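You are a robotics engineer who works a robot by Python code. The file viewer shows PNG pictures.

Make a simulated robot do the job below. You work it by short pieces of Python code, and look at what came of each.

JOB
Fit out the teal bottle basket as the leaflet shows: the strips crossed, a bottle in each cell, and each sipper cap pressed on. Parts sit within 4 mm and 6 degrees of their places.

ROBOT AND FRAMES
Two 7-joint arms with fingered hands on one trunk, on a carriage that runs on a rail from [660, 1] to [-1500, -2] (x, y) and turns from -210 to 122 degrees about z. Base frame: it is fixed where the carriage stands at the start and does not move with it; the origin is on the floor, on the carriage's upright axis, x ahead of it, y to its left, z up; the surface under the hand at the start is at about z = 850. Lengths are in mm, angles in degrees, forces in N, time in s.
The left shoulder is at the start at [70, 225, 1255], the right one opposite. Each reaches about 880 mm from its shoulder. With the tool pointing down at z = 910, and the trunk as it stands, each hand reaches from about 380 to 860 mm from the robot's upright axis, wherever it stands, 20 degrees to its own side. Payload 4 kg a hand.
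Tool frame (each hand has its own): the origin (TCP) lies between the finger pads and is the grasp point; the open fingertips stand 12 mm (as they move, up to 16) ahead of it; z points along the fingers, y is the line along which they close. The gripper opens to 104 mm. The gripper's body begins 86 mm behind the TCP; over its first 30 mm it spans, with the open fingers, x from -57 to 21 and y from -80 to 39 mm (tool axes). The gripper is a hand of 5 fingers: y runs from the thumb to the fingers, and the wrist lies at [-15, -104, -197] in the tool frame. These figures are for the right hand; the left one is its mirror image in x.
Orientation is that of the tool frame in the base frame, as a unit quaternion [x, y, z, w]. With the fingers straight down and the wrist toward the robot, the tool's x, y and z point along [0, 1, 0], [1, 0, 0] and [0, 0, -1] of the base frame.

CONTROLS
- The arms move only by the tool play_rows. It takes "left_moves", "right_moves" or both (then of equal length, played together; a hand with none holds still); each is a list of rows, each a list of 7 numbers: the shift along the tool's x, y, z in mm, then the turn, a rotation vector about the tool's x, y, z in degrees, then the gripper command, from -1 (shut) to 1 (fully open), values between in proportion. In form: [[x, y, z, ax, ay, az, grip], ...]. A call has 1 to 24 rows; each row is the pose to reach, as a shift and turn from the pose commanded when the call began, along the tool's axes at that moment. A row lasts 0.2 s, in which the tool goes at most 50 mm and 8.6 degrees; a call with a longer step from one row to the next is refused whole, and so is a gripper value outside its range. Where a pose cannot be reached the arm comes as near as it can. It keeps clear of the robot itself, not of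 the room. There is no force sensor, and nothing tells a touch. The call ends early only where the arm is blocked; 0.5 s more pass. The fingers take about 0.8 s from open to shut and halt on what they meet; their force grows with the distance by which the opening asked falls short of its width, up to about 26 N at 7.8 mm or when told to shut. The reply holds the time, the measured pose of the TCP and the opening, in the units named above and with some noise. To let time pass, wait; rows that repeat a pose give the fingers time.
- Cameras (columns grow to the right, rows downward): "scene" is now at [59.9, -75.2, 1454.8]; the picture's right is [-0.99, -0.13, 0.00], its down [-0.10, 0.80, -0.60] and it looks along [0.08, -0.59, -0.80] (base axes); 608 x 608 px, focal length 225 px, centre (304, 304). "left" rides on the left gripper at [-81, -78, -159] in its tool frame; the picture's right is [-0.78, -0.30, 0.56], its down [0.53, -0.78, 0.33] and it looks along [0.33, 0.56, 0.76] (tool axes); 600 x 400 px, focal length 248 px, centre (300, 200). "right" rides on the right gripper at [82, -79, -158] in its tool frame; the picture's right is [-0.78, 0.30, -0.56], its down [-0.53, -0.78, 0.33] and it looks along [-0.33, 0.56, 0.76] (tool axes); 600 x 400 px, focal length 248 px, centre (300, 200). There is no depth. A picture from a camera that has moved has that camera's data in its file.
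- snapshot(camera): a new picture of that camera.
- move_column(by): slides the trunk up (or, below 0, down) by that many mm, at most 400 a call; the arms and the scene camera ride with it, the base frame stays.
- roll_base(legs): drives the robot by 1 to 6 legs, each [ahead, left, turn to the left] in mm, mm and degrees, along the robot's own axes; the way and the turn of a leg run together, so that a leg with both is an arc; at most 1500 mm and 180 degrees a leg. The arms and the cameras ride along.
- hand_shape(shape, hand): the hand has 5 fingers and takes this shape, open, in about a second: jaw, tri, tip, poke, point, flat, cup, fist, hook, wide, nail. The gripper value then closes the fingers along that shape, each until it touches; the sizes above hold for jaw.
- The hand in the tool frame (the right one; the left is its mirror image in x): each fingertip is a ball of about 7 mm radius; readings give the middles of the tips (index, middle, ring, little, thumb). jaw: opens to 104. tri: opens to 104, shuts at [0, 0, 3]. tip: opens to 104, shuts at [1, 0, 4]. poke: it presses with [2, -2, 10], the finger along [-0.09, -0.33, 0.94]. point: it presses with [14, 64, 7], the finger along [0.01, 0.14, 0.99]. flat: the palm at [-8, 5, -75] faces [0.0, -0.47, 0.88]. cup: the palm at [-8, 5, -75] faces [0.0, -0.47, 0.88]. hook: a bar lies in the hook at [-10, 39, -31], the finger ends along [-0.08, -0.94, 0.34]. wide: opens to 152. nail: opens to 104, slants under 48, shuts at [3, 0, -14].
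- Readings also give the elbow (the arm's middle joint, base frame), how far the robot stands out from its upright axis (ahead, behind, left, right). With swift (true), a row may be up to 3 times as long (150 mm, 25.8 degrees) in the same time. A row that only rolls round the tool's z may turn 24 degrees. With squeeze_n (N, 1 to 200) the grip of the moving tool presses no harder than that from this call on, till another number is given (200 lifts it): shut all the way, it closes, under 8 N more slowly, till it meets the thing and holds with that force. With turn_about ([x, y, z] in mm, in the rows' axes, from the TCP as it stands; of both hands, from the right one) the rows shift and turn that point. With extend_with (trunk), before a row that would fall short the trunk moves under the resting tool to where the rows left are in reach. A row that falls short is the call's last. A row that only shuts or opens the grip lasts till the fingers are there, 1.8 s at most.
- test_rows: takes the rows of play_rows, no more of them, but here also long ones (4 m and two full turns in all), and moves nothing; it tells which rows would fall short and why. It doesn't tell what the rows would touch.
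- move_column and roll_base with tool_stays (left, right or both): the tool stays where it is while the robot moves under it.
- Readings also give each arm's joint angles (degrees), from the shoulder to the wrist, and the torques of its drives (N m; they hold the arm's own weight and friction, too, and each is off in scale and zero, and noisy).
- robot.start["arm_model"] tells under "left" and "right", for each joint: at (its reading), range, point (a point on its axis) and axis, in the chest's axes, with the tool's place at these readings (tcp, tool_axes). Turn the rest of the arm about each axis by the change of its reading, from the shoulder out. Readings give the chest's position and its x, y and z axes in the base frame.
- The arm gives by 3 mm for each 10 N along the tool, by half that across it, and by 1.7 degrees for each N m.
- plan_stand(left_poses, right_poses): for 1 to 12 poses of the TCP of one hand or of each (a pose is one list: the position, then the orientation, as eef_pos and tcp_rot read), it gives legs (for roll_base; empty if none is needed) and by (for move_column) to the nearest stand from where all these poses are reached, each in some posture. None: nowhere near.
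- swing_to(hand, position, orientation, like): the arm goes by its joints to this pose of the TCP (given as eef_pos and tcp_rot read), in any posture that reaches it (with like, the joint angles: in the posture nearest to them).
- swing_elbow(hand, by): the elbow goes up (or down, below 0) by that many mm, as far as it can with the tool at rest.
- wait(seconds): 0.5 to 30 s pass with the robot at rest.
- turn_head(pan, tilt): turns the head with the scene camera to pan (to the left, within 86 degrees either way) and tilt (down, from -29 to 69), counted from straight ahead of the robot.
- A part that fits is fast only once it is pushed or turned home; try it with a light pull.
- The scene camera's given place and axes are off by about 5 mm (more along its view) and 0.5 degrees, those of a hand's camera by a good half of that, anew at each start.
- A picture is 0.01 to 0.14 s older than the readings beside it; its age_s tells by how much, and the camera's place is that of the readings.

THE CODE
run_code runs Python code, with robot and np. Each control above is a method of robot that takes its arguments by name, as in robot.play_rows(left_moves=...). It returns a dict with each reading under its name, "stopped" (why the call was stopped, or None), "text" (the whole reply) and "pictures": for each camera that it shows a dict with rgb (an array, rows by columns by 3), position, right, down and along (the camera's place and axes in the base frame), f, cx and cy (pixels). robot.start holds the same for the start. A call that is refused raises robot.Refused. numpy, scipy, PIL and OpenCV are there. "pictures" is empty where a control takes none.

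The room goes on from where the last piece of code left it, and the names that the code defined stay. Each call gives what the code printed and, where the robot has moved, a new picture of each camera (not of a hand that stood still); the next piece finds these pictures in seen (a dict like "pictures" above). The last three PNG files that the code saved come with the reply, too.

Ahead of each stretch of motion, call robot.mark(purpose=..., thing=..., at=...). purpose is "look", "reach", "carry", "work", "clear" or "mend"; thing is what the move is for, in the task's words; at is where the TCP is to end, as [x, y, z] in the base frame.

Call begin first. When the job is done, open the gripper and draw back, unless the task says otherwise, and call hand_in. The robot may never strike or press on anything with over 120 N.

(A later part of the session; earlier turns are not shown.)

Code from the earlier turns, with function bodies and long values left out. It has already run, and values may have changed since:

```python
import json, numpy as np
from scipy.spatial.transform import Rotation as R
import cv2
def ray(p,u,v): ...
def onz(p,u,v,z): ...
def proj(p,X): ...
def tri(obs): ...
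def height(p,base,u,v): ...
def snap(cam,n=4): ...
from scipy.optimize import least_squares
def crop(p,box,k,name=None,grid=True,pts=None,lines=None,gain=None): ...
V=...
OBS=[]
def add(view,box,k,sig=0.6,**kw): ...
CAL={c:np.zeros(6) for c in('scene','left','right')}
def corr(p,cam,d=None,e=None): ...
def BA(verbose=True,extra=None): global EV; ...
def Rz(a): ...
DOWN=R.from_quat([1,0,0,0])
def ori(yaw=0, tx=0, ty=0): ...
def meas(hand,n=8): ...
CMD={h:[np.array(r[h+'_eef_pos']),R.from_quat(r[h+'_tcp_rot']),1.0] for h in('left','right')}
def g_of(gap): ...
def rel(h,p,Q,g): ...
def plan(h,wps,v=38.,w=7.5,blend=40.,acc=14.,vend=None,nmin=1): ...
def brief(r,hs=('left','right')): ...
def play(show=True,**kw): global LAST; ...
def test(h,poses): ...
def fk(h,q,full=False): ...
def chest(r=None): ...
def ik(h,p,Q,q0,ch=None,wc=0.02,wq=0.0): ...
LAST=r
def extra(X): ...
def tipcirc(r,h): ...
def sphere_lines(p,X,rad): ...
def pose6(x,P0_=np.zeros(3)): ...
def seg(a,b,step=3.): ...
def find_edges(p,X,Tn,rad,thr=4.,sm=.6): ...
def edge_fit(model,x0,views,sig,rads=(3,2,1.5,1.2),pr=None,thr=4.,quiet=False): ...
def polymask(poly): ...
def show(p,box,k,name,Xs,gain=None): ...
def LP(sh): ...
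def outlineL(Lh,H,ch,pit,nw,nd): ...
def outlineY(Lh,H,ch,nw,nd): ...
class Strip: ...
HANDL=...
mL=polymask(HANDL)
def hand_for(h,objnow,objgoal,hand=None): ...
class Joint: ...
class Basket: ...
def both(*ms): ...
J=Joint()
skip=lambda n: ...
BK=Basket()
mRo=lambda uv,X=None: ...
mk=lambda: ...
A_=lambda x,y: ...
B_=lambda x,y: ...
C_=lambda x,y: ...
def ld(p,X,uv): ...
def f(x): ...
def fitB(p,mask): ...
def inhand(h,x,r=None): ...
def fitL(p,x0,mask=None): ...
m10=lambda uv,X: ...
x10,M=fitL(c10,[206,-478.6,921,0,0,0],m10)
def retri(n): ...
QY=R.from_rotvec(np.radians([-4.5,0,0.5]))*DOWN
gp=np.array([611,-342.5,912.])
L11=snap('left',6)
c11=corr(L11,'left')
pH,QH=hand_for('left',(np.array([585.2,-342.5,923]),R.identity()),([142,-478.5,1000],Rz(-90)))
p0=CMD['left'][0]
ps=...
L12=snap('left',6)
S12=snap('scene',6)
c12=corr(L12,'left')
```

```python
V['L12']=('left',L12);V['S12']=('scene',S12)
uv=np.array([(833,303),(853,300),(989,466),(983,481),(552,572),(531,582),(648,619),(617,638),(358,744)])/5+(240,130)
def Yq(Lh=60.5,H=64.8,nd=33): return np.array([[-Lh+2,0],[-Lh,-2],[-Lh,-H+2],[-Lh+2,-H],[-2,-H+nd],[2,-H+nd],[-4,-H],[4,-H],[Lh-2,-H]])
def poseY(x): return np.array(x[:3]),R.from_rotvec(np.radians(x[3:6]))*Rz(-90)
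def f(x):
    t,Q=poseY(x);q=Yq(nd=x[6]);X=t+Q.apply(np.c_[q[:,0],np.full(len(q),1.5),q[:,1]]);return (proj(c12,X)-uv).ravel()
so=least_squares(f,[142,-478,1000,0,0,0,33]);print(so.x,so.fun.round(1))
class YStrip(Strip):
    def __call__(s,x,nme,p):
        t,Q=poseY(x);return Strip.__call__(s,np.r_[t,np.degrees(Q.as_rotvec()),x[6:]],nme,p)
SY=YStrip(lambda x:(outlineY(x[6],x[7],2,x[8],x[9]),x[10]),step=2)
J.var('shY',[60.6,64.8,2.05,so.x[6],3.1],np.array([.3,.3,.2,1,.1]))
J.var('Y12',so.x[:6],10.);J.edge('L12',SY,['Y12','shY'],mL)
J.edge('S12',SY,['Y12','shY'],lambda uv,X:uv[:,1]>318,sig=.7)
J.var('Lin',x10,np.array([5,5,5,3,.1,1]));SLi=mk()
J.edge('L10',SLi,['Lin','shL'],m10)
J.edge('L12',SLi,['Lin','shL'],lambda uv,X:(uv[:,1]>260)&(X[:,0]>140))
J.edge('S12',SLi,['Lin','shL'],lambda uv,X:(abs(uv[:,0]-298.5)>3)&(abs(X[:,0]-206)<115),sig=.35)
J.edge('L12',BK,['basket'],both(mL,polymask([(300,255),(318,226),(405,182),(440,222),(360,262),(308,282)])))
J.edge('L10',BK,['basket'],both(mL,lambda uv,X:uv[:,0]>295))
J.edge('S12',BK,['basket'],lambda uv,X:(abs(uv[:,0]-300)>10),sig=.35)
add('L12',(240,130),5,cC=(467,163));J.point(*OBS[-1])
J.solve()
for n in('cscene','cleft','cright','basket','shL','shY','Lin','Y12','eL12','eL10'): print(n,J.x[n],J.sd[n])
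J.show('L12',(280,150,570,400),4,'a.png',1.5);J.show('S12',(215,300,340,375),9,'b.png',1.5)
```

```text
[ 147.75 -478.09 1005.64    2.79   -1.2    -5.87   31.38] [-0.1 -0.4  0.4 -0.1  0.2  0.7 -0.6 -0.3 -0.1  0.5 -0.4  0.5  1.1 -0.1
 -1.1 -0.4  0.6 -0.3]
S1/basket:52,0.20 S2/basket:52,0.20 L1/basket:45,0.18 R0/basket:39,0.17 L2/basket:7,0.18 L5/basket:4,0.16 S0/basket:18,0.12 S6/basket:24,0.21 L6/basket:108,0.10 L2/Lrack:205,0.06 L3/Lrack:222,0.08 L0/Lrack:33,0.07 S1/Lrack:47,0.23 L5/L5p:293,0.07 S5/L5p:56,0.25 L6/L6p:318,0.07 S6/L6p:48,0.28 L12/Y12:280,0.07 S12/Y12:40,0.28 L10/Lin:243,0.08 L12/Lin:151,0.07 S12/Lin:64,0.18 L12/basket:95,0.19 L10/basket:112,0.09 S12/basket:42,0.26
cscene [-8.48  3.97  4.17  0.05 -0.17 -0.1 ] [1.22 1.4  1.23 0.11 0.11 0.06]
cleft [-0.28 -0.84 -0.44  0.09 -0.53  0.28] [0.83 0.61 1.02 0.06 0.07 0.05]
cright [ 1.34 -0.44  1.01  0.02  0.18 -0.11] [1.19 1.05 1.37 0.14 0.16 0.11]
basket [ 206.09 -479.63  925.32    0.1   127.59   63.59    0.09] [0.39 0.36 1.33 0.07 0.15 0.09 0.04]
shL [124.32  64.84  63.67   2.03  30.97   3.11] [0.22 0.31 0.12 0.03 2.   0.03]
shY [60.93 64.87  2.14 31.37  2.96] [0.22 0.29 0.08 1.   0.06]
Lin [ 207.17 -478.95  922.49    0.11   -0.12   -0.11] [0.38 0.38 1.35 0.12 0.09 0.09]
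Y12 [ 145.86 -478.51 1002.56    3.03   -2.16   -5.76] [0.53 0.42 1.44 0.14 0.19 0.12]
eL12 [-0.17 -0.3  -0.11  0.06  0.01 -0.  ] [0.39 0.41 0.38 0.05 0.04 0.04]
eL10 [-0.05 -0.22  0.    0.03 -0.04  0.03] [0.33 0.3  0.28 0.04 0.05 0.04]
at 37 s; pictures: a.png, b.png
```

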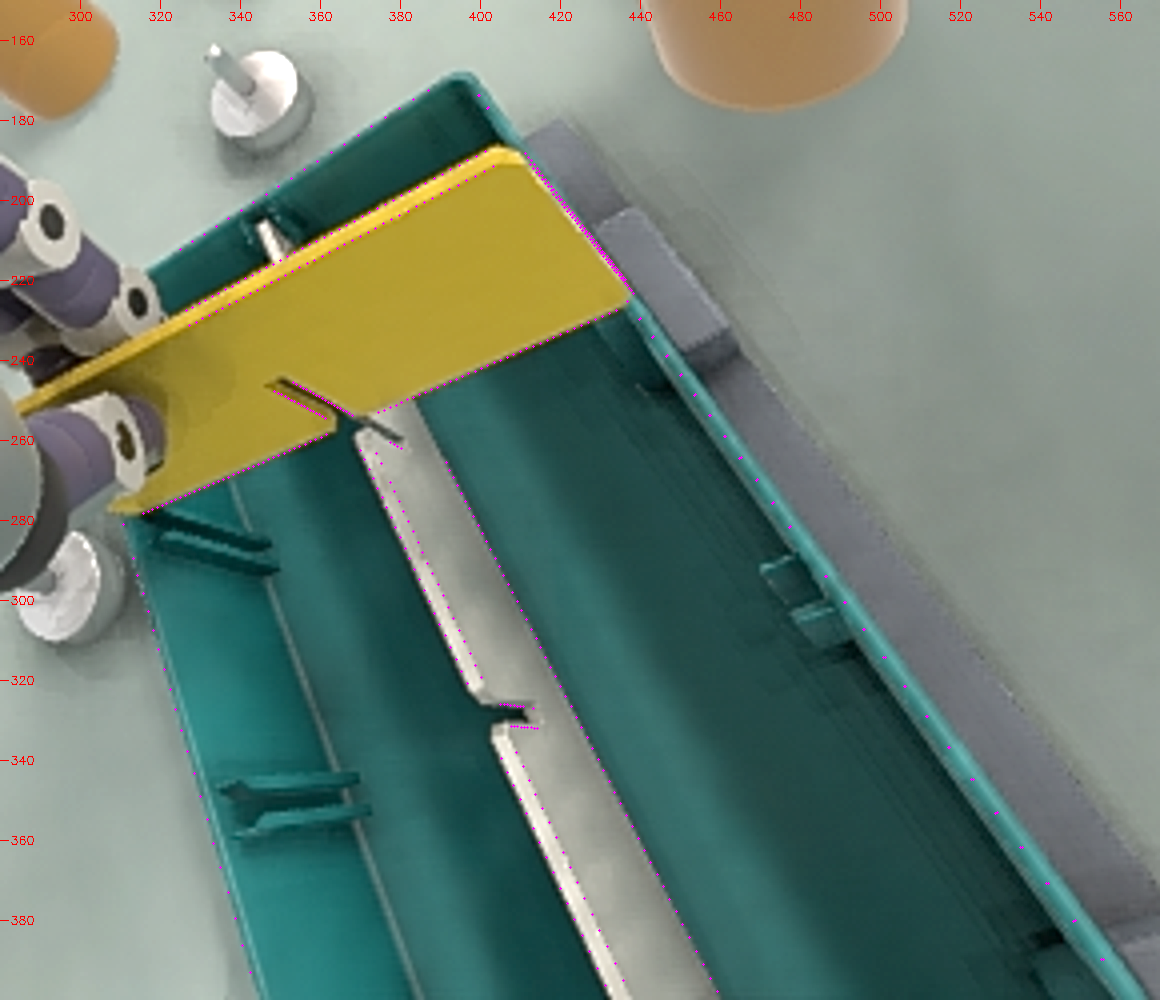

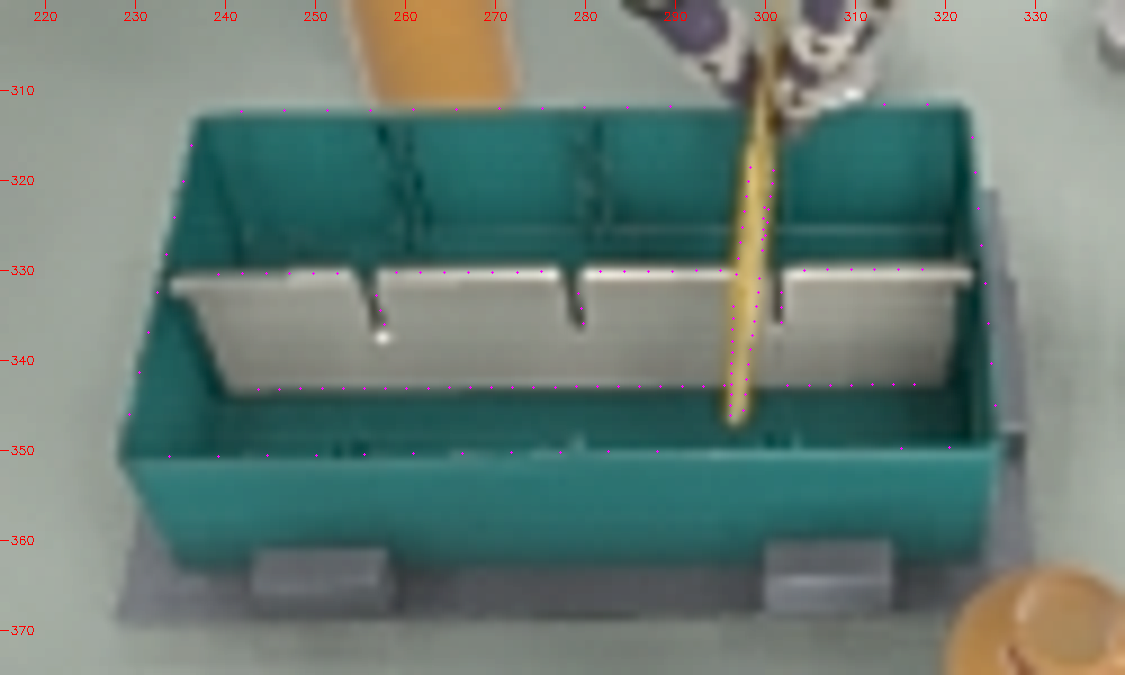

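```python
for c_ in CAL: CAL[c_]=J.x['c'+c_].copy()
shL=J.x['shL'].copy();shY=J.x['shY'].copy();BX=J.x['basket'].copy();XLin=J.x['Lin'].copy()
def Yguess(ih,r=None):
    r=r or LAST;p=np.array(r['left_eef_pos']);Q=R.from_quat(r['left_tcp_rot']);return np.r_[p+Q.apply(ih[0]),np.degrees((Q*ih[1]*Rz(90)).as_rotvec())]
def Yin(x,r=None):
    r=r or LAST;p=np.array(r['left_eef_pos']);Q=R.from_quat(r['left_tcp_rot']);t,Qo=poseY(x);return Q.inv().apply(t-p),Q.inv()*Qo
def fitY(p,x0,rads=(3,2,1.5,1.2),zmin=0):
    M=YStrip(lambda x:(outlineY(shY[0],shY[1],2,shY[2],shY[3]),shY[4]),step=2)
    return edge_fit(M,x0,{'l':(p,both(mL,lambda uv,X:X[:,2]>zmin),1)},[5]*6,rads=rads),M
def fitLin(p,xmin):
    M=Strip(lambda x:(outlineL(shL[0],shL[1],2,shL[2],shL[3],shL[4]),shL[5]))
    return edge_fit(M,XLin,{'l':(p,lambda uv,X:(X[:,0]>xmin)&(uv[:,1]>258),1)},[3,3,.3,.2,.05,.2],rads=(2,1.5,1.2)),M
IH=Yin(J.x['Y12']);print(IH[0],np.degrees((IH[1]*DOWN.inv()).as_rotvec()))
pH,QH=hand_for('left',poseY(J.x['Y12']),([143.2,-478.9,993],Rz(-90)))
robot.mark(purpose="carry",thing="first yellow strip",at=pH.tolist())
r=play(left=plan('left',[(pH,QH,None,10)],nmin=3))
L13=snap('left',6);c13=corr(L13,'left')
x,M=fitY(c13,Yguess(IH));print(x)
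xl,Ml=fitLin(c13,146);print(xl)
show(c13,(280,150,570,400),4,'a.png',[M(x,'l',c13)[0],Ml(xl,'l',c13)[0]],1.5)
```

```text
[-25.91  -2.65 -14.88] [ 6.7  -3.41  6.21]
4 rows
t 37.8 stopped: None
left [141.0, -506.4, 980.4] err [-0.5 -0.8 -0.5] rot err [-0.2  0.1 -0. ] gap 0.0 
  q [49.1, 30.6, -51.3, 103.2, 76.1, -69.3, -29.5] tq [14.17, 1.97, 6.15, 3.42, 0.49, 0.68, -0.04] 
  tips [[-12.0, 2.3, 4.0], [8.6, 4.7, 3.7], [1.1, -7.1, 3.1]] elbow [510.9, -312.9, 1064.5] chest [131.9, -0.5, 1254.4]
["left joints allow a turn about the tool's z of: [160.0, -110.0]"]
l 141 of 402 median |res| 0.3
[ 143.85 -480.72  994.96   -0.72    3.44   -1.42]
l 158 of 427 median |res| 0.08
[ 207.86 -479.89  922.48    0.11   -0.11   -0.01]
at 38 s; pictures: scene, left, a.png
```

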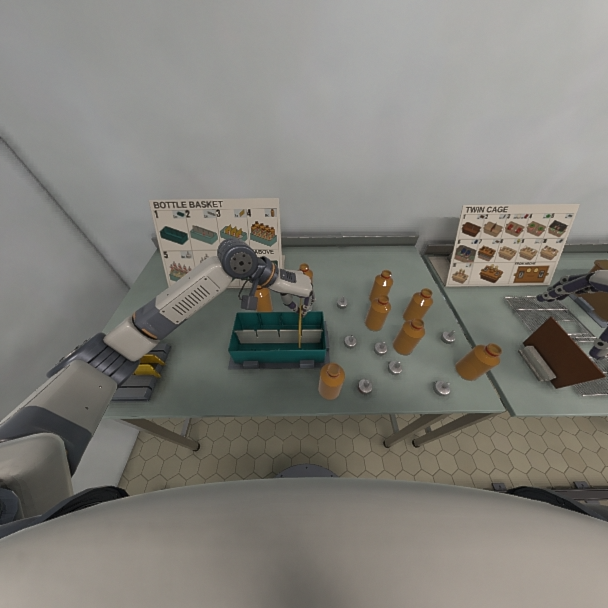

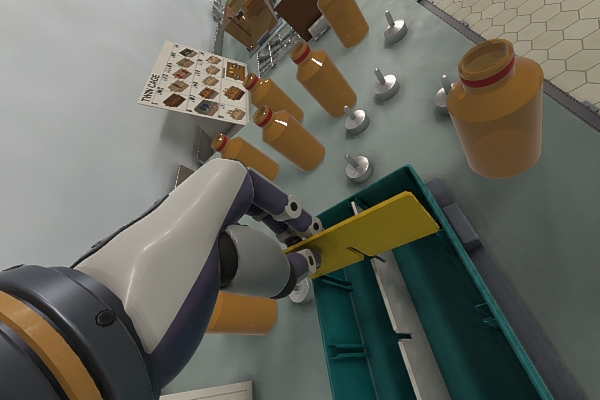

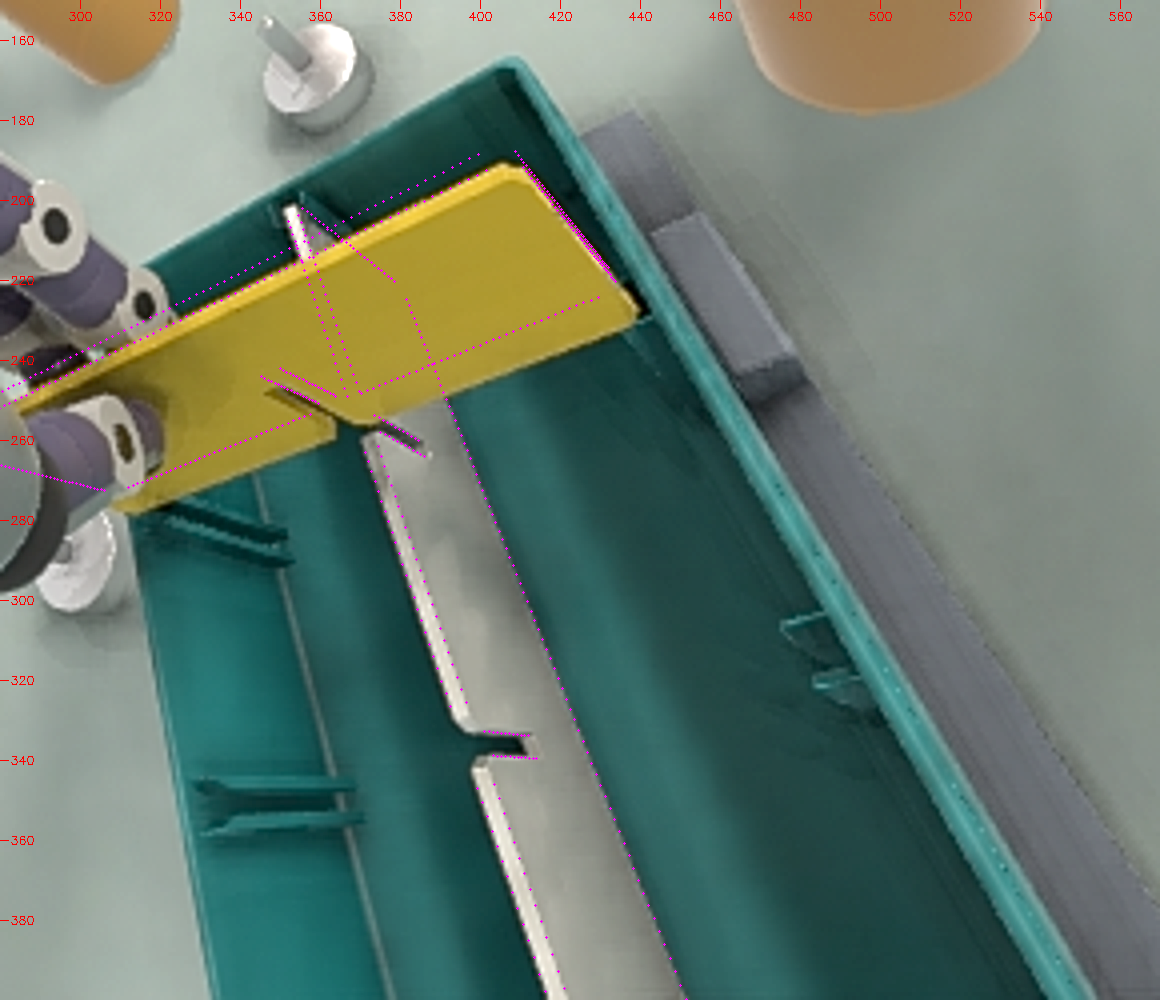

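```python
def score(M,x,p,mask):
    X,Tn=M(x,'l',p);q,n,ok=find_edges(p,X,Tn,1.2,6.);ok&=mask(proj(p,X),X);e=((proj(p,X)-q)*n).sum(1)
    return (np.exp(-(e/.35)**2)*ok).sum()
def ymask(p):
    hsv=cv2.cvtColor(p['rgb'],cv2.COLOR_RGB2HSV);return (hsv[...,0]>=21)&(hsv[...,0]<=33)&(hsv[...,1]>150)&(hsv[...,2]>60)
def fitYw(p,IH,zmin=0,r=None):
    r=r or LAST;ph=np.array(r['left_eef_pos']);Qh=R.from_quat(r['left_tcp_rot'])
    ym=ymask(p);hm=np.zeros((400,600),np.uint8);cv2.fillPoly(hm,[np.array(HANDL,np.int32)],1);val=hm==0
    o=outlineY(shY[0],shY[1],2,shY[2],shY[3]);piv=np.array([0,0,3.5])
    def X_(d):
        D=R.from_rotvec(np.radians(d[:3]));return Yguess((piv+D.apply(IH[0]-piv)+d[3:],D*IH[1]),r)
    def cost(d):
        t,Q=poseY(X_(d));m=np.zeros((400,600),np.uint8)
        for sd in(-1.5,1.5): cv2.fillPoly(m,[((proj(p,t+Q.apply(np.c_[o[:,0],np.full(len(o),sd),o[:,1]]))-.5)*16).astype(np.int32)],1,shift=4)
        return (((m>0)!=ym)&val)[150:300,270:470].sum()+.5*(d[:3]**2).sum()+4*(d[3:]**2).sum()
    d=np.zeros(6);cb=cost(d)
    for st in(2,1,.5,.25):
        imp=True
        while imp:
            imp=False
            for k in range(6):
                for sg in(-1,1):
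                    e=d.copy();e[k]+=sg*st;c_=cost(e)
                    if c_<cb: d,cb,imp=e,c_,True
    x,M=fitY(p,X_(d),(1.5,1.2,1.),zmin);return x,M
x,M=fitYw(c13,IH);print(x);IH=Yin(x);print(IH[0],np.degrees((IH[1]*DOWN.inv()).as_rotvec()))
show(c13,(280,150,570,400),4,'a.png',[M(x,'l',c13)[0]],1.5)
```

```text
l 257 of 397 median |res| 0.13
[ 143.88 -480.73  990.46   -1.32   -1.49   -1.43]
[-24.62  -4.25 -12.02] [ 8.11 -2.17  7.63]
at 38 s; pictures: a.png
```

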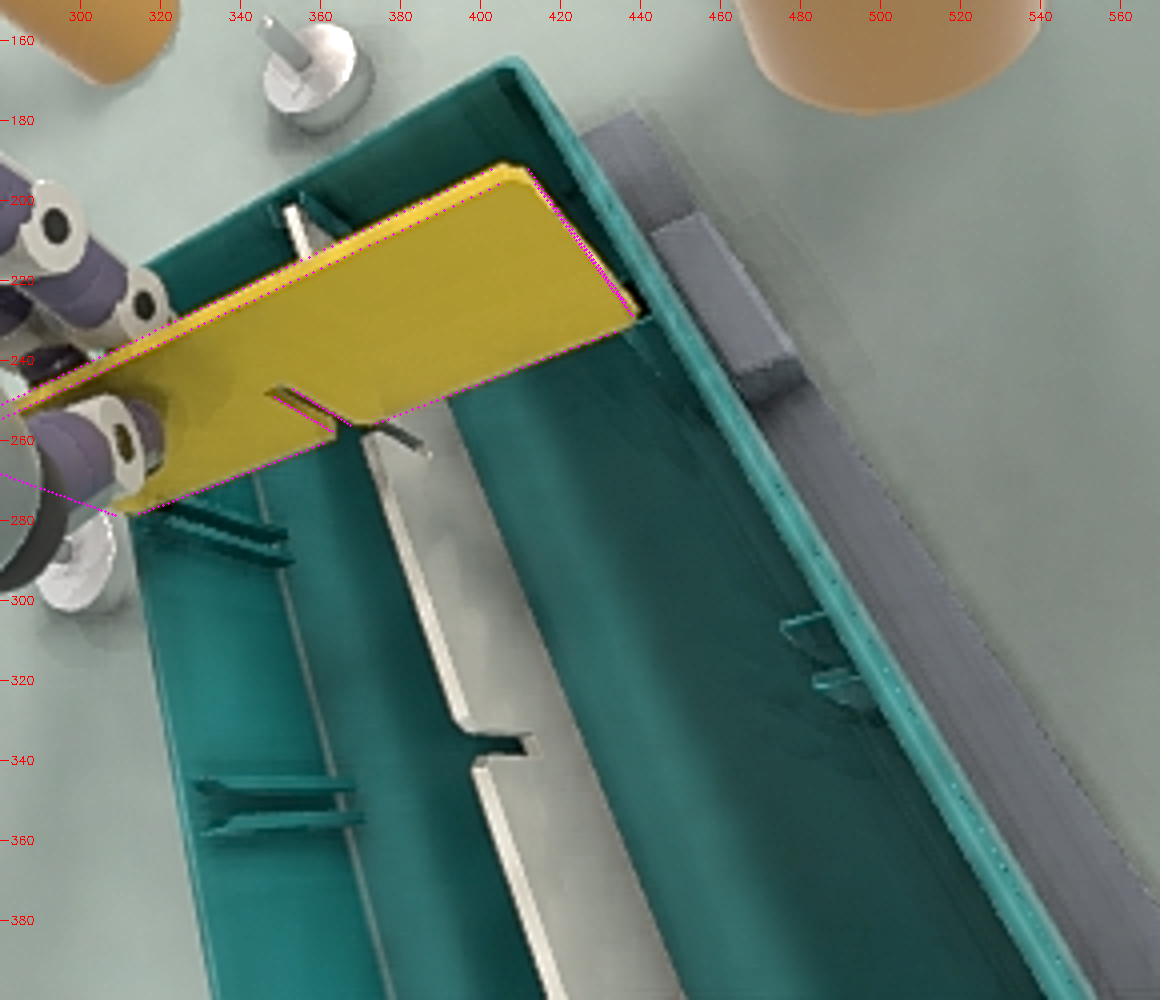

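```python
class YSil:
    def __init__(s): s.m=YStrip(lambda x:(outlineY(shY[0],shY[1],2,shY[2],shY[3]),shY[4]),step=2)
    def __call__(s,x,nme,p):
        if nme not in s.m.vis:
            s.m(x,nme,p);L=s.m.vis[nme];t,Q=poseY(x);side=np.sign(Q.inv().apply(p['position']-t)[1]);fc={i for i,sd,u in L if sd==-side}
            o=outlineY(shY[0],shY[1],2,shY[2],shY[3])
            out=[]
            for i,sd,u in L:
                if i==3 or i==13:
                    a=o[i];facing=(1 if i==3 else -1)*(Q.inv().apply(p['position']-t)[0]-a[0])>0
                    if i in fc and sd==side: continue
                    out.append((i,-side if facing else side,u))
                elif i in(7,9):
                    c=Q.inv().apply(p['position']-t)[0];facing=(c<0)==(i==7)
                    if nme=='l' and sd==side: out.append((i,sd,u))
                elif i==8: continue
                elif i==1 and nme!='l' and sd==side: continue
                else: out.append((i,sd,u))
            s.m.vis[nme]=out
        return s.m(x,nme,p)
def scene_reg(S,mask):
    """shift of the scene picture against the known basket and long strip"""
    p=corr(S,'scene');Ml=Strip(lambda x:(outlineL(shL[0],shL[1],2,shL[2],shL[3],shL[4]),shL[5]));Mb=Basket()
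    def M(x,n,p):
        a,b=Ml(XLin,n,p),Mb(BX,n,p);return np.vstack([a[0],b[0]])+x,np.vstack([a[1],b[1]])
    d=edge_fit(M,np.zeros(3),{'s':(p,mask,1)},[1.5,1.5,.3],rads=(1.5,1.2),quiet=True)
    p['position']=p['position']-d;return p,d
def fitY2(pl,S,x0,zmin=0):
    ux=proj(corr(S,'scene'),x0[:3])[0]
    ps,d=scene_reg(S,lambda uv,X:(abs(uv[:,0]-ux)>5)&(uv[:,1]>322));M=YSil()
    x=edge_fit(M,x0,{'l':(pl,both(mL,lambda uv,X:X[:,2]>zmin),1),'s':(ps,lambda uv,X:(X[:,1]>-475)&(X[:,2]>zmin),.7)},[3,3,3,5,5,5],rads=(2,1.5,1.2,1.));return x,M,ps
S13=snap('scene',6)
x,M,ps_=fitY2(c13,S13,x+[.5,.8,1.5,0,0,0]);print(x);IH=Yin(x);print(IH[0],np.degrees((IH[1]*DOWN.inv()).as_rotvec()))
show(c13,(280,170,460,300),7,'a.png',[M(x,'l',c13)[0]],1.5);show(ps_,(270,295,330,360),14,'b.png',[M(x,'s',ps_)[0]],1.5)
```

```text
l 231 of 358 median |res| 0.11
s 30 of 64 median |res| 0.77
[ 145.38 -480.77  992.7     0.21   -0.98   -2.12]
[-24.29  -5.46 -14.4 ] [ 7.66 -3.77  8.22]
at 38 s; pictures: a.png, b.png
```

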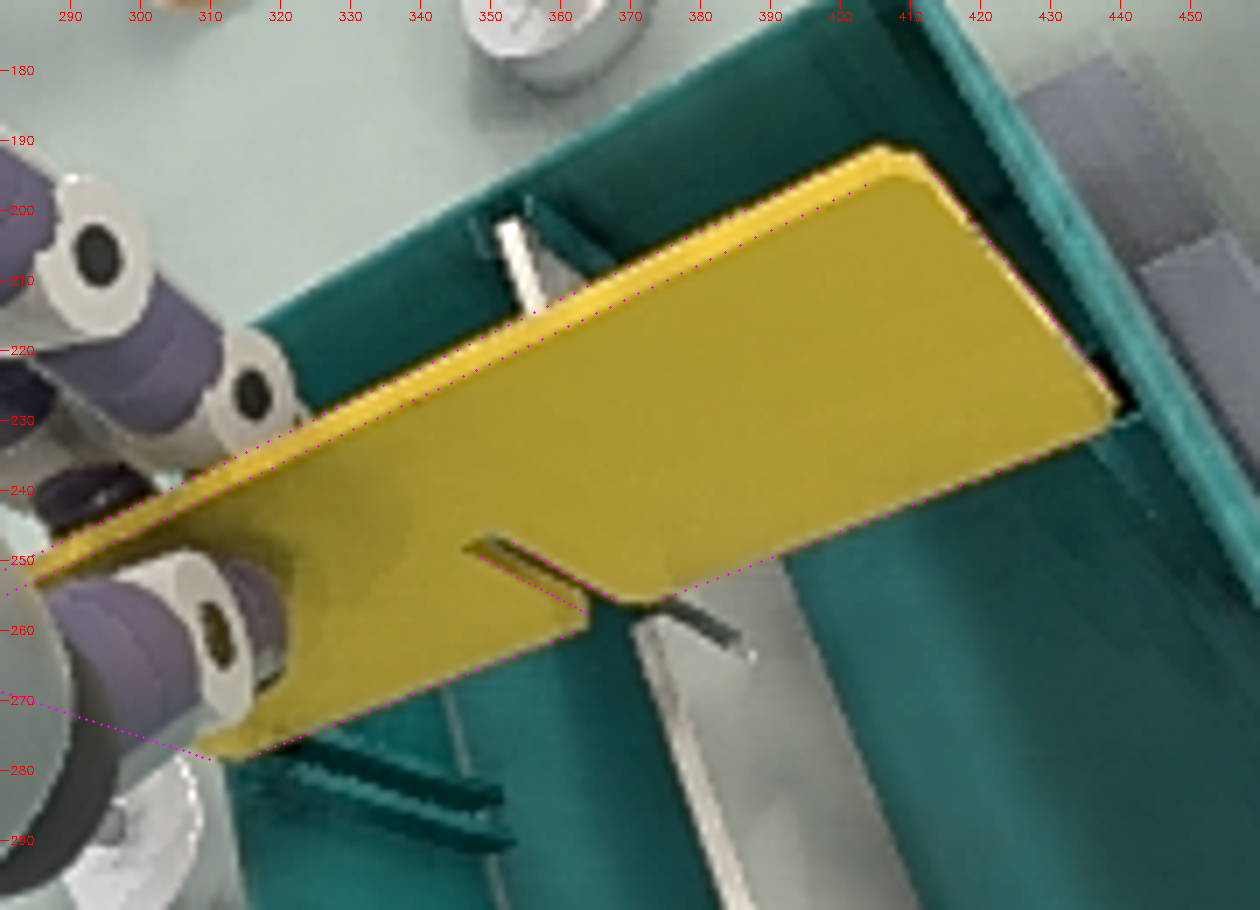

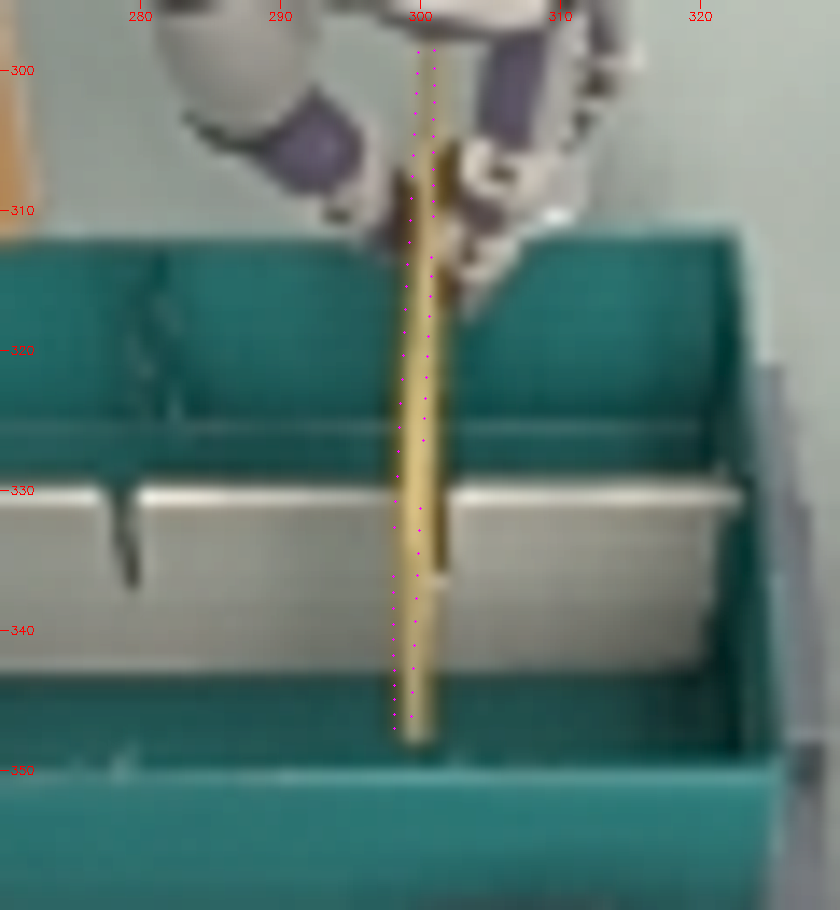

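```python
print(proj(ps_,np.array([[143.3,-418,928],[143.3,-479,922.5],[143.3,-418,993],[143.3,-540,993]])))
xe=np.array([144.4,-479.8,992.7,0,-1,-2.0])
pH,QH=hand_for('left',poseY(xe),([143.2,-478.9,991],Rz(-89.8)))
r=play(left=plan('left',[(pH,QH,None,4),(pH-[0,0,16],QH,None,5)],blend=1))
L14=snap('left',6);c14=corr(L14,'left');S14=snap('scene',6)
crop(c14,(280,170,480,310),6,'a.png',gain=1.6);crop(S14,(270,295,330,360),14,'b.png',gain=1.5);
```

```text
[[300.79 348.75]
 [300.77 330.33]
 [300.47 335.41]
 [300.42 297.43]]
7 rows
t 39.7 stopped: None
left [138.8, -500.6, 970.4] err [-2.3  4.2  7.1] rot err [-0.3  0.1  0.1] gap 0.0 
  q [46.9, 31.0, -51.4, 104.1, 73.9, -66.8, -27.9] tq [10.64, 4.07, 2.99, -0.01, -1.32, -0.15, -0.19] 
  tips [[-9.2, 4.9, 4.3], [8.6, 4.7, 3.7], [-0.1, -6.2, 1.3]] elbow [512.8, -303.7, 1061.6] chest [129.8, 2.6, 1254.4]
["left joints allow a turn about the tool's z of: [160.0, -110.0]"]
at 40 s; pictures: scene, left, a.png, b.png
```

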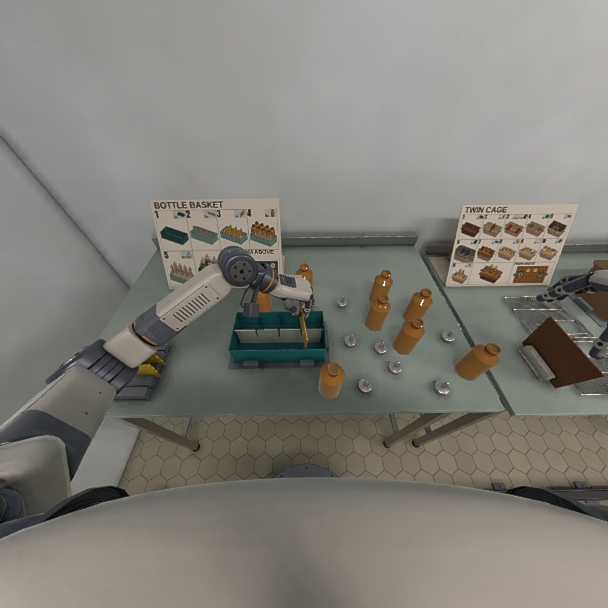

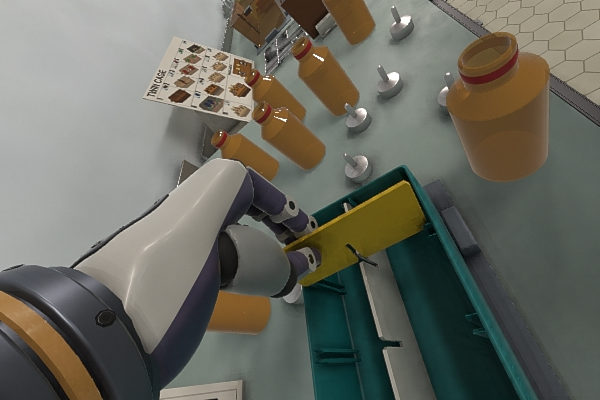

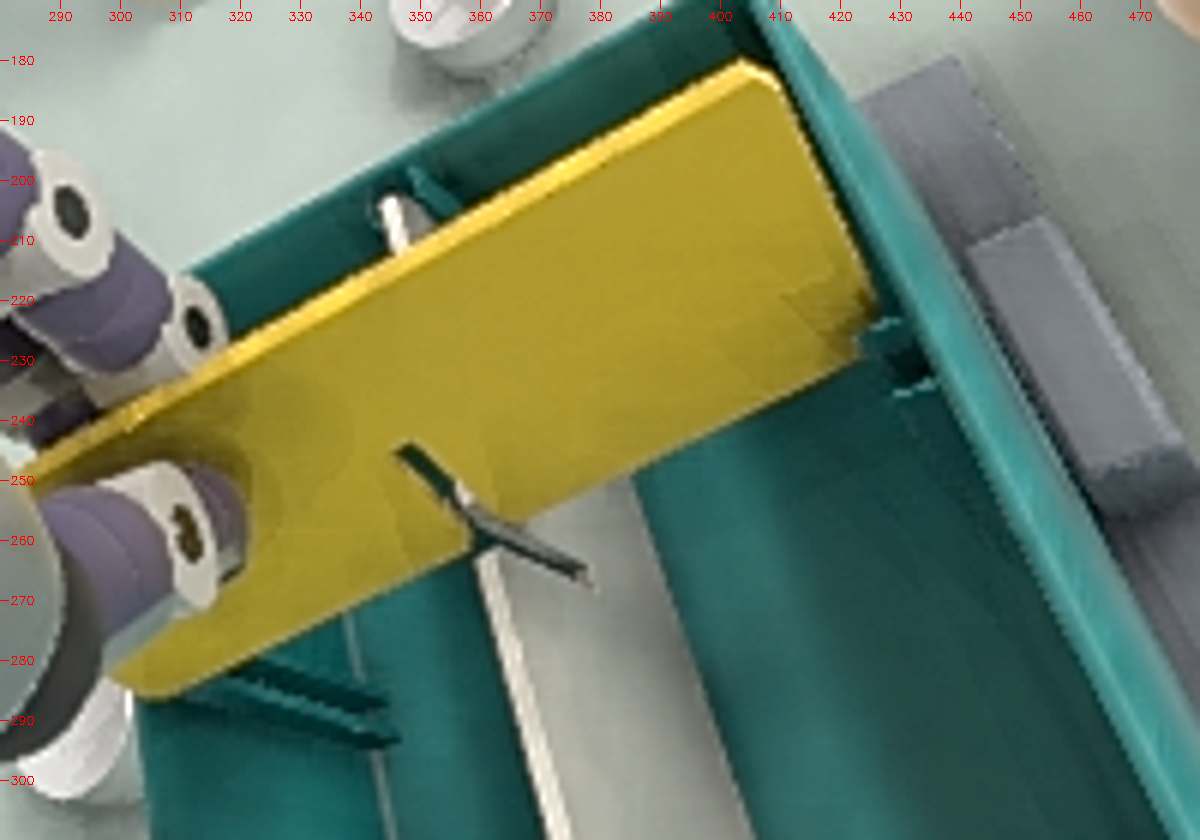

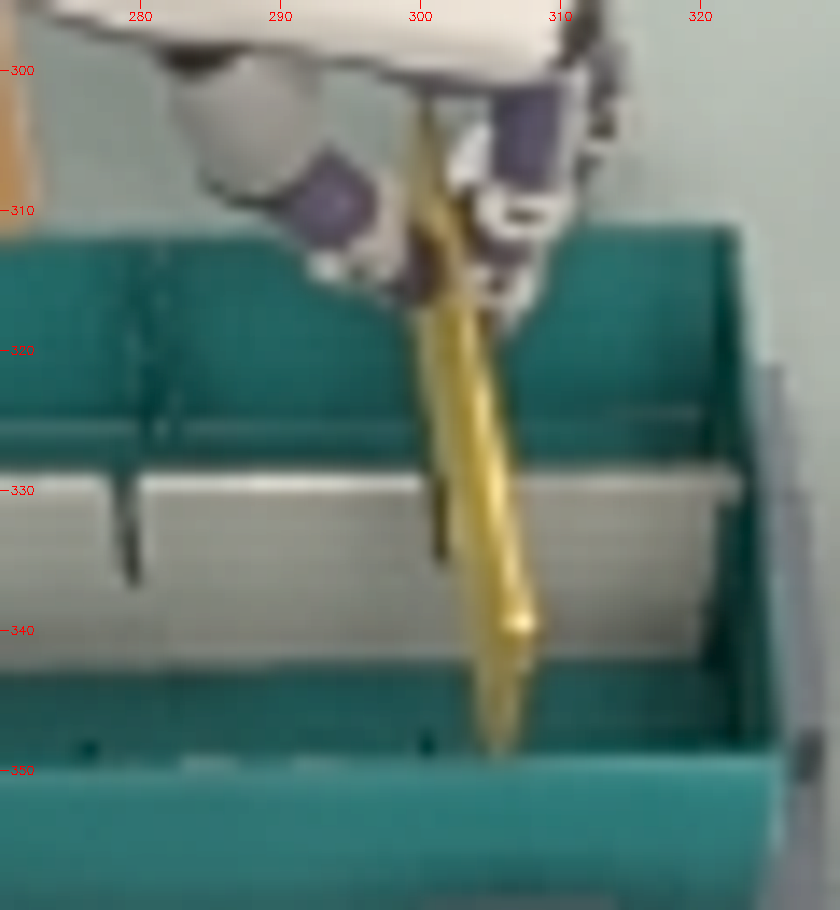

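```python
robot.mark(purpose="mend",thing="first yellow strip",at=(CMD['left'][0]+[0,0,22]).tolist())
r=play(left=plan('left',[(CMD['left'][0]+[0,0,22],None,None,10)]))
L15=snap('left',6);c15=corr(L15,'left');S15=snap('scene',6)
crop(c15,(280,170,480,310),6,'a.png',gain=1.6);crop(S15,(270,295,330,360),14,'b.png',gain=1.5);
```

```text
3 rows
t 40.7 stopped: None
left [141.7, -505.0, 986.6] err [ 0.6 -0.2  1.3] rot err [ 0.1 -0.1  0.1] gap 0.0 
  q [48.6, 31.0, -50.7, 104.6, 74.9, -68.7, -26.4] tq [14.08, 1.82, 6.04, 3.29, 0.41, 0.69, 0.01] 
  tips [[-9.2, 4.9, 4.3], [8.6, 4.7, 3.7], [-0.1, -6.2, 1.3]] elbow [512.2, -305.5, 1063.6] chest [131.1, -0.2, 1255.4]
["left joints allow a turn about the tool's z of: [160.0, -100.0]"]
at 41 s; pictures: scene, left, a.png, b.png
```

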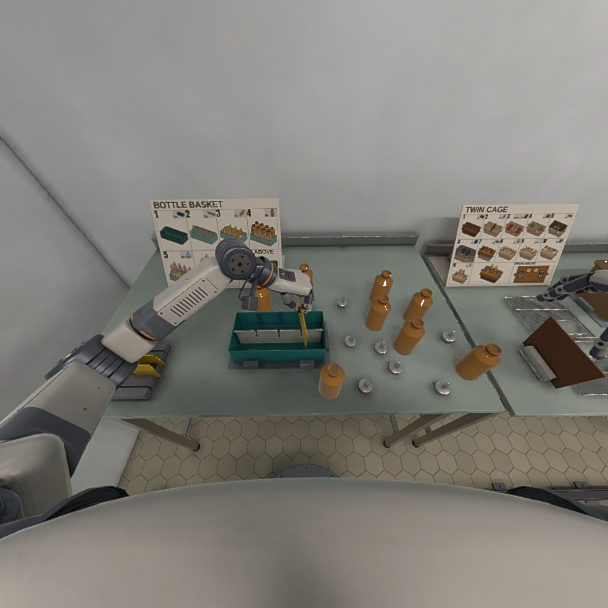

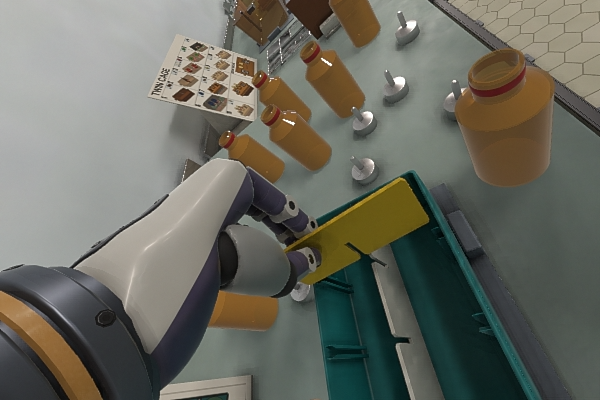

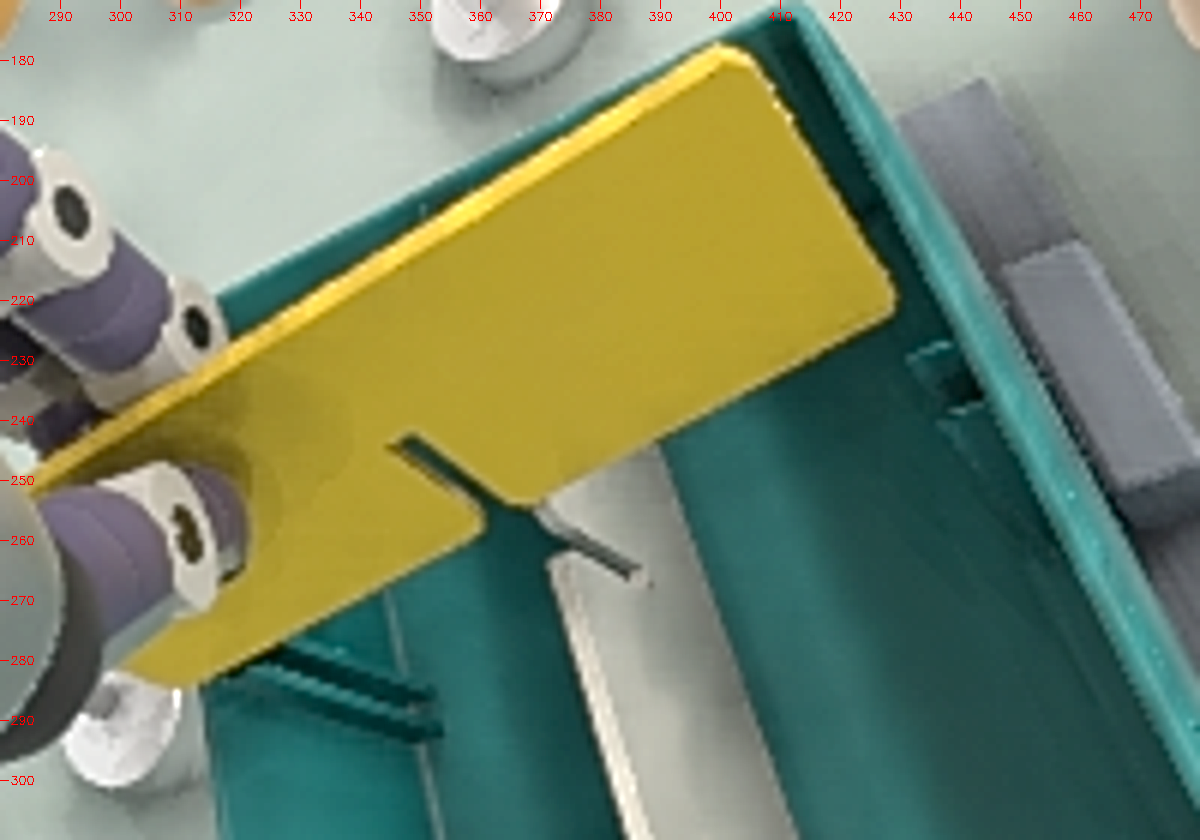

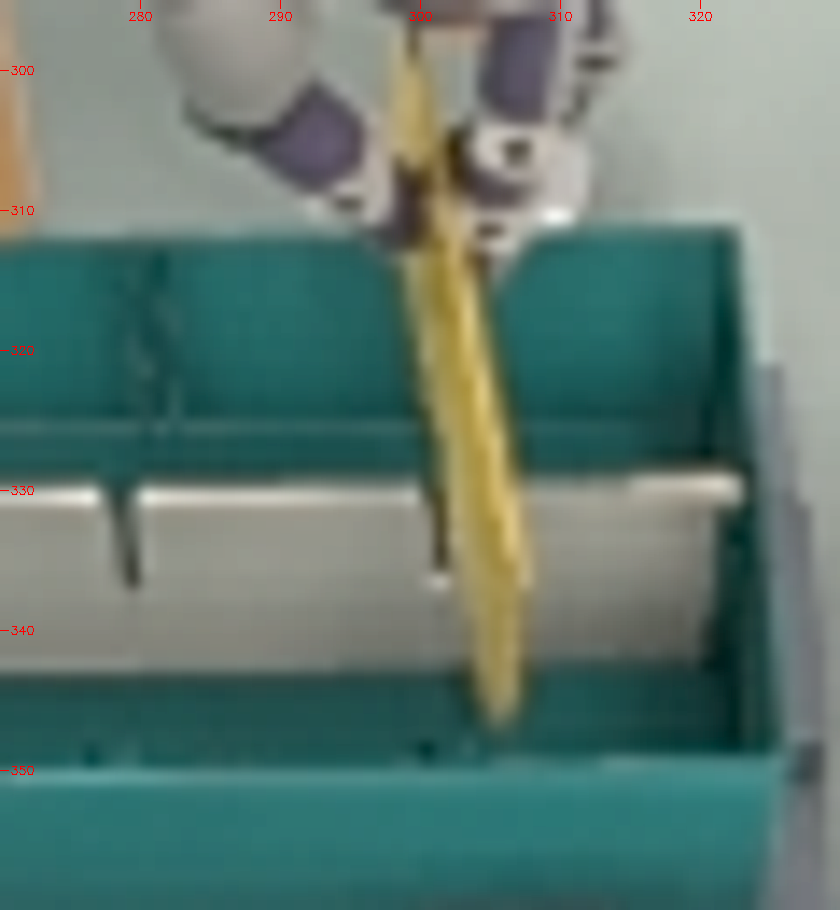

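```python
def manY(p,pts,box,k):
    uv=np.array(pts)/k+box
    def f(x):
        t,Q=poseY(x);q=Yq(shY[0],shY[1],shY[3]);X=t+Q.apply(np.c_[q[:,0],np.full(len(q),1.5),q[:,1]]);return (proj(p,X)-uv).ravel()
    so=least_squares(f,[142,-478,1000,0,0,0]);print(so.x,so.fun.round(1));return so.x
x0=manY(c15,[(727,65),(752,72),(896,295),(889,316),(411,433),(388,446),(532,503),(478,534),(188,686)],(280,170),6)
x,M,ps_=fitY2(c15,S15,x0);print(x);IH=Yin(x);print(IH[0],np.degrees((IH[1]*DOWN.inv()).as_rotvec()))
print(fitY(c15,x0,(1.5,1.2,1))[0])
xl,Ml=fitLin(c15,146);print(xl)
def ribs(cx=206.1,cy=-478.9,d=7.8):
    Ls=[]
    for k in(-1,0,1):
        for sy in(-1,1):
            for sx in(-1,1):
                X0=cx+63.7*k
                Ls.append([[X0+sx*4.4,cy+sy*62.3,923.2],[X0+sx*4.4,cy+sy*(63.7-d),923.2],[X0+sx*3.6,cy+sy*(63.7-d),918],[X0+sx*3.6,cy+sy*(63.7-d),858]])
    return Ls
show(c15,(280,170,460,300),7,'a.png',[M(x,'l',c15)[0]],1.5);show(ps_,(270,295,330,360),14,'b.png',[M(x,'s',ps_)[0]],1.5)
crop(c15,(300,200,520,380),6,'c.png',lines=ribs(xl[0]-1.1,xl[1]),gain=2);
```

```text
[ 139.55 -481.35  996.05   -3.06   -1.8     8.53] [-0.1  0.4 -0.3 -1.   0.3  0.8 -0.3 -0.4  0.7  0.6  0.3  0.8 -0.7  0.1
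  0.4 -0.9 -0.5 -0.3]
l 224 of 352 median |res| 0.1
s 20 of 64 median |res| 0.62
[ 139.63 -480.52  996.5    -3.44   -2.55    9.14]
[-24.02  -0.14 -11.15] [ 9.98  0.97 -0.38]
l 224 of 352 median |res| 0.11
[ 139.56 -480.51  996.42   -3.48   -2.58    9.16]
l 80 of 420 median |res| 0.18
[ 207.39 -478.4   922.51    0.37   -0.11    0.03]
at 41 s; pictures: a.png, b.png, c.png
```

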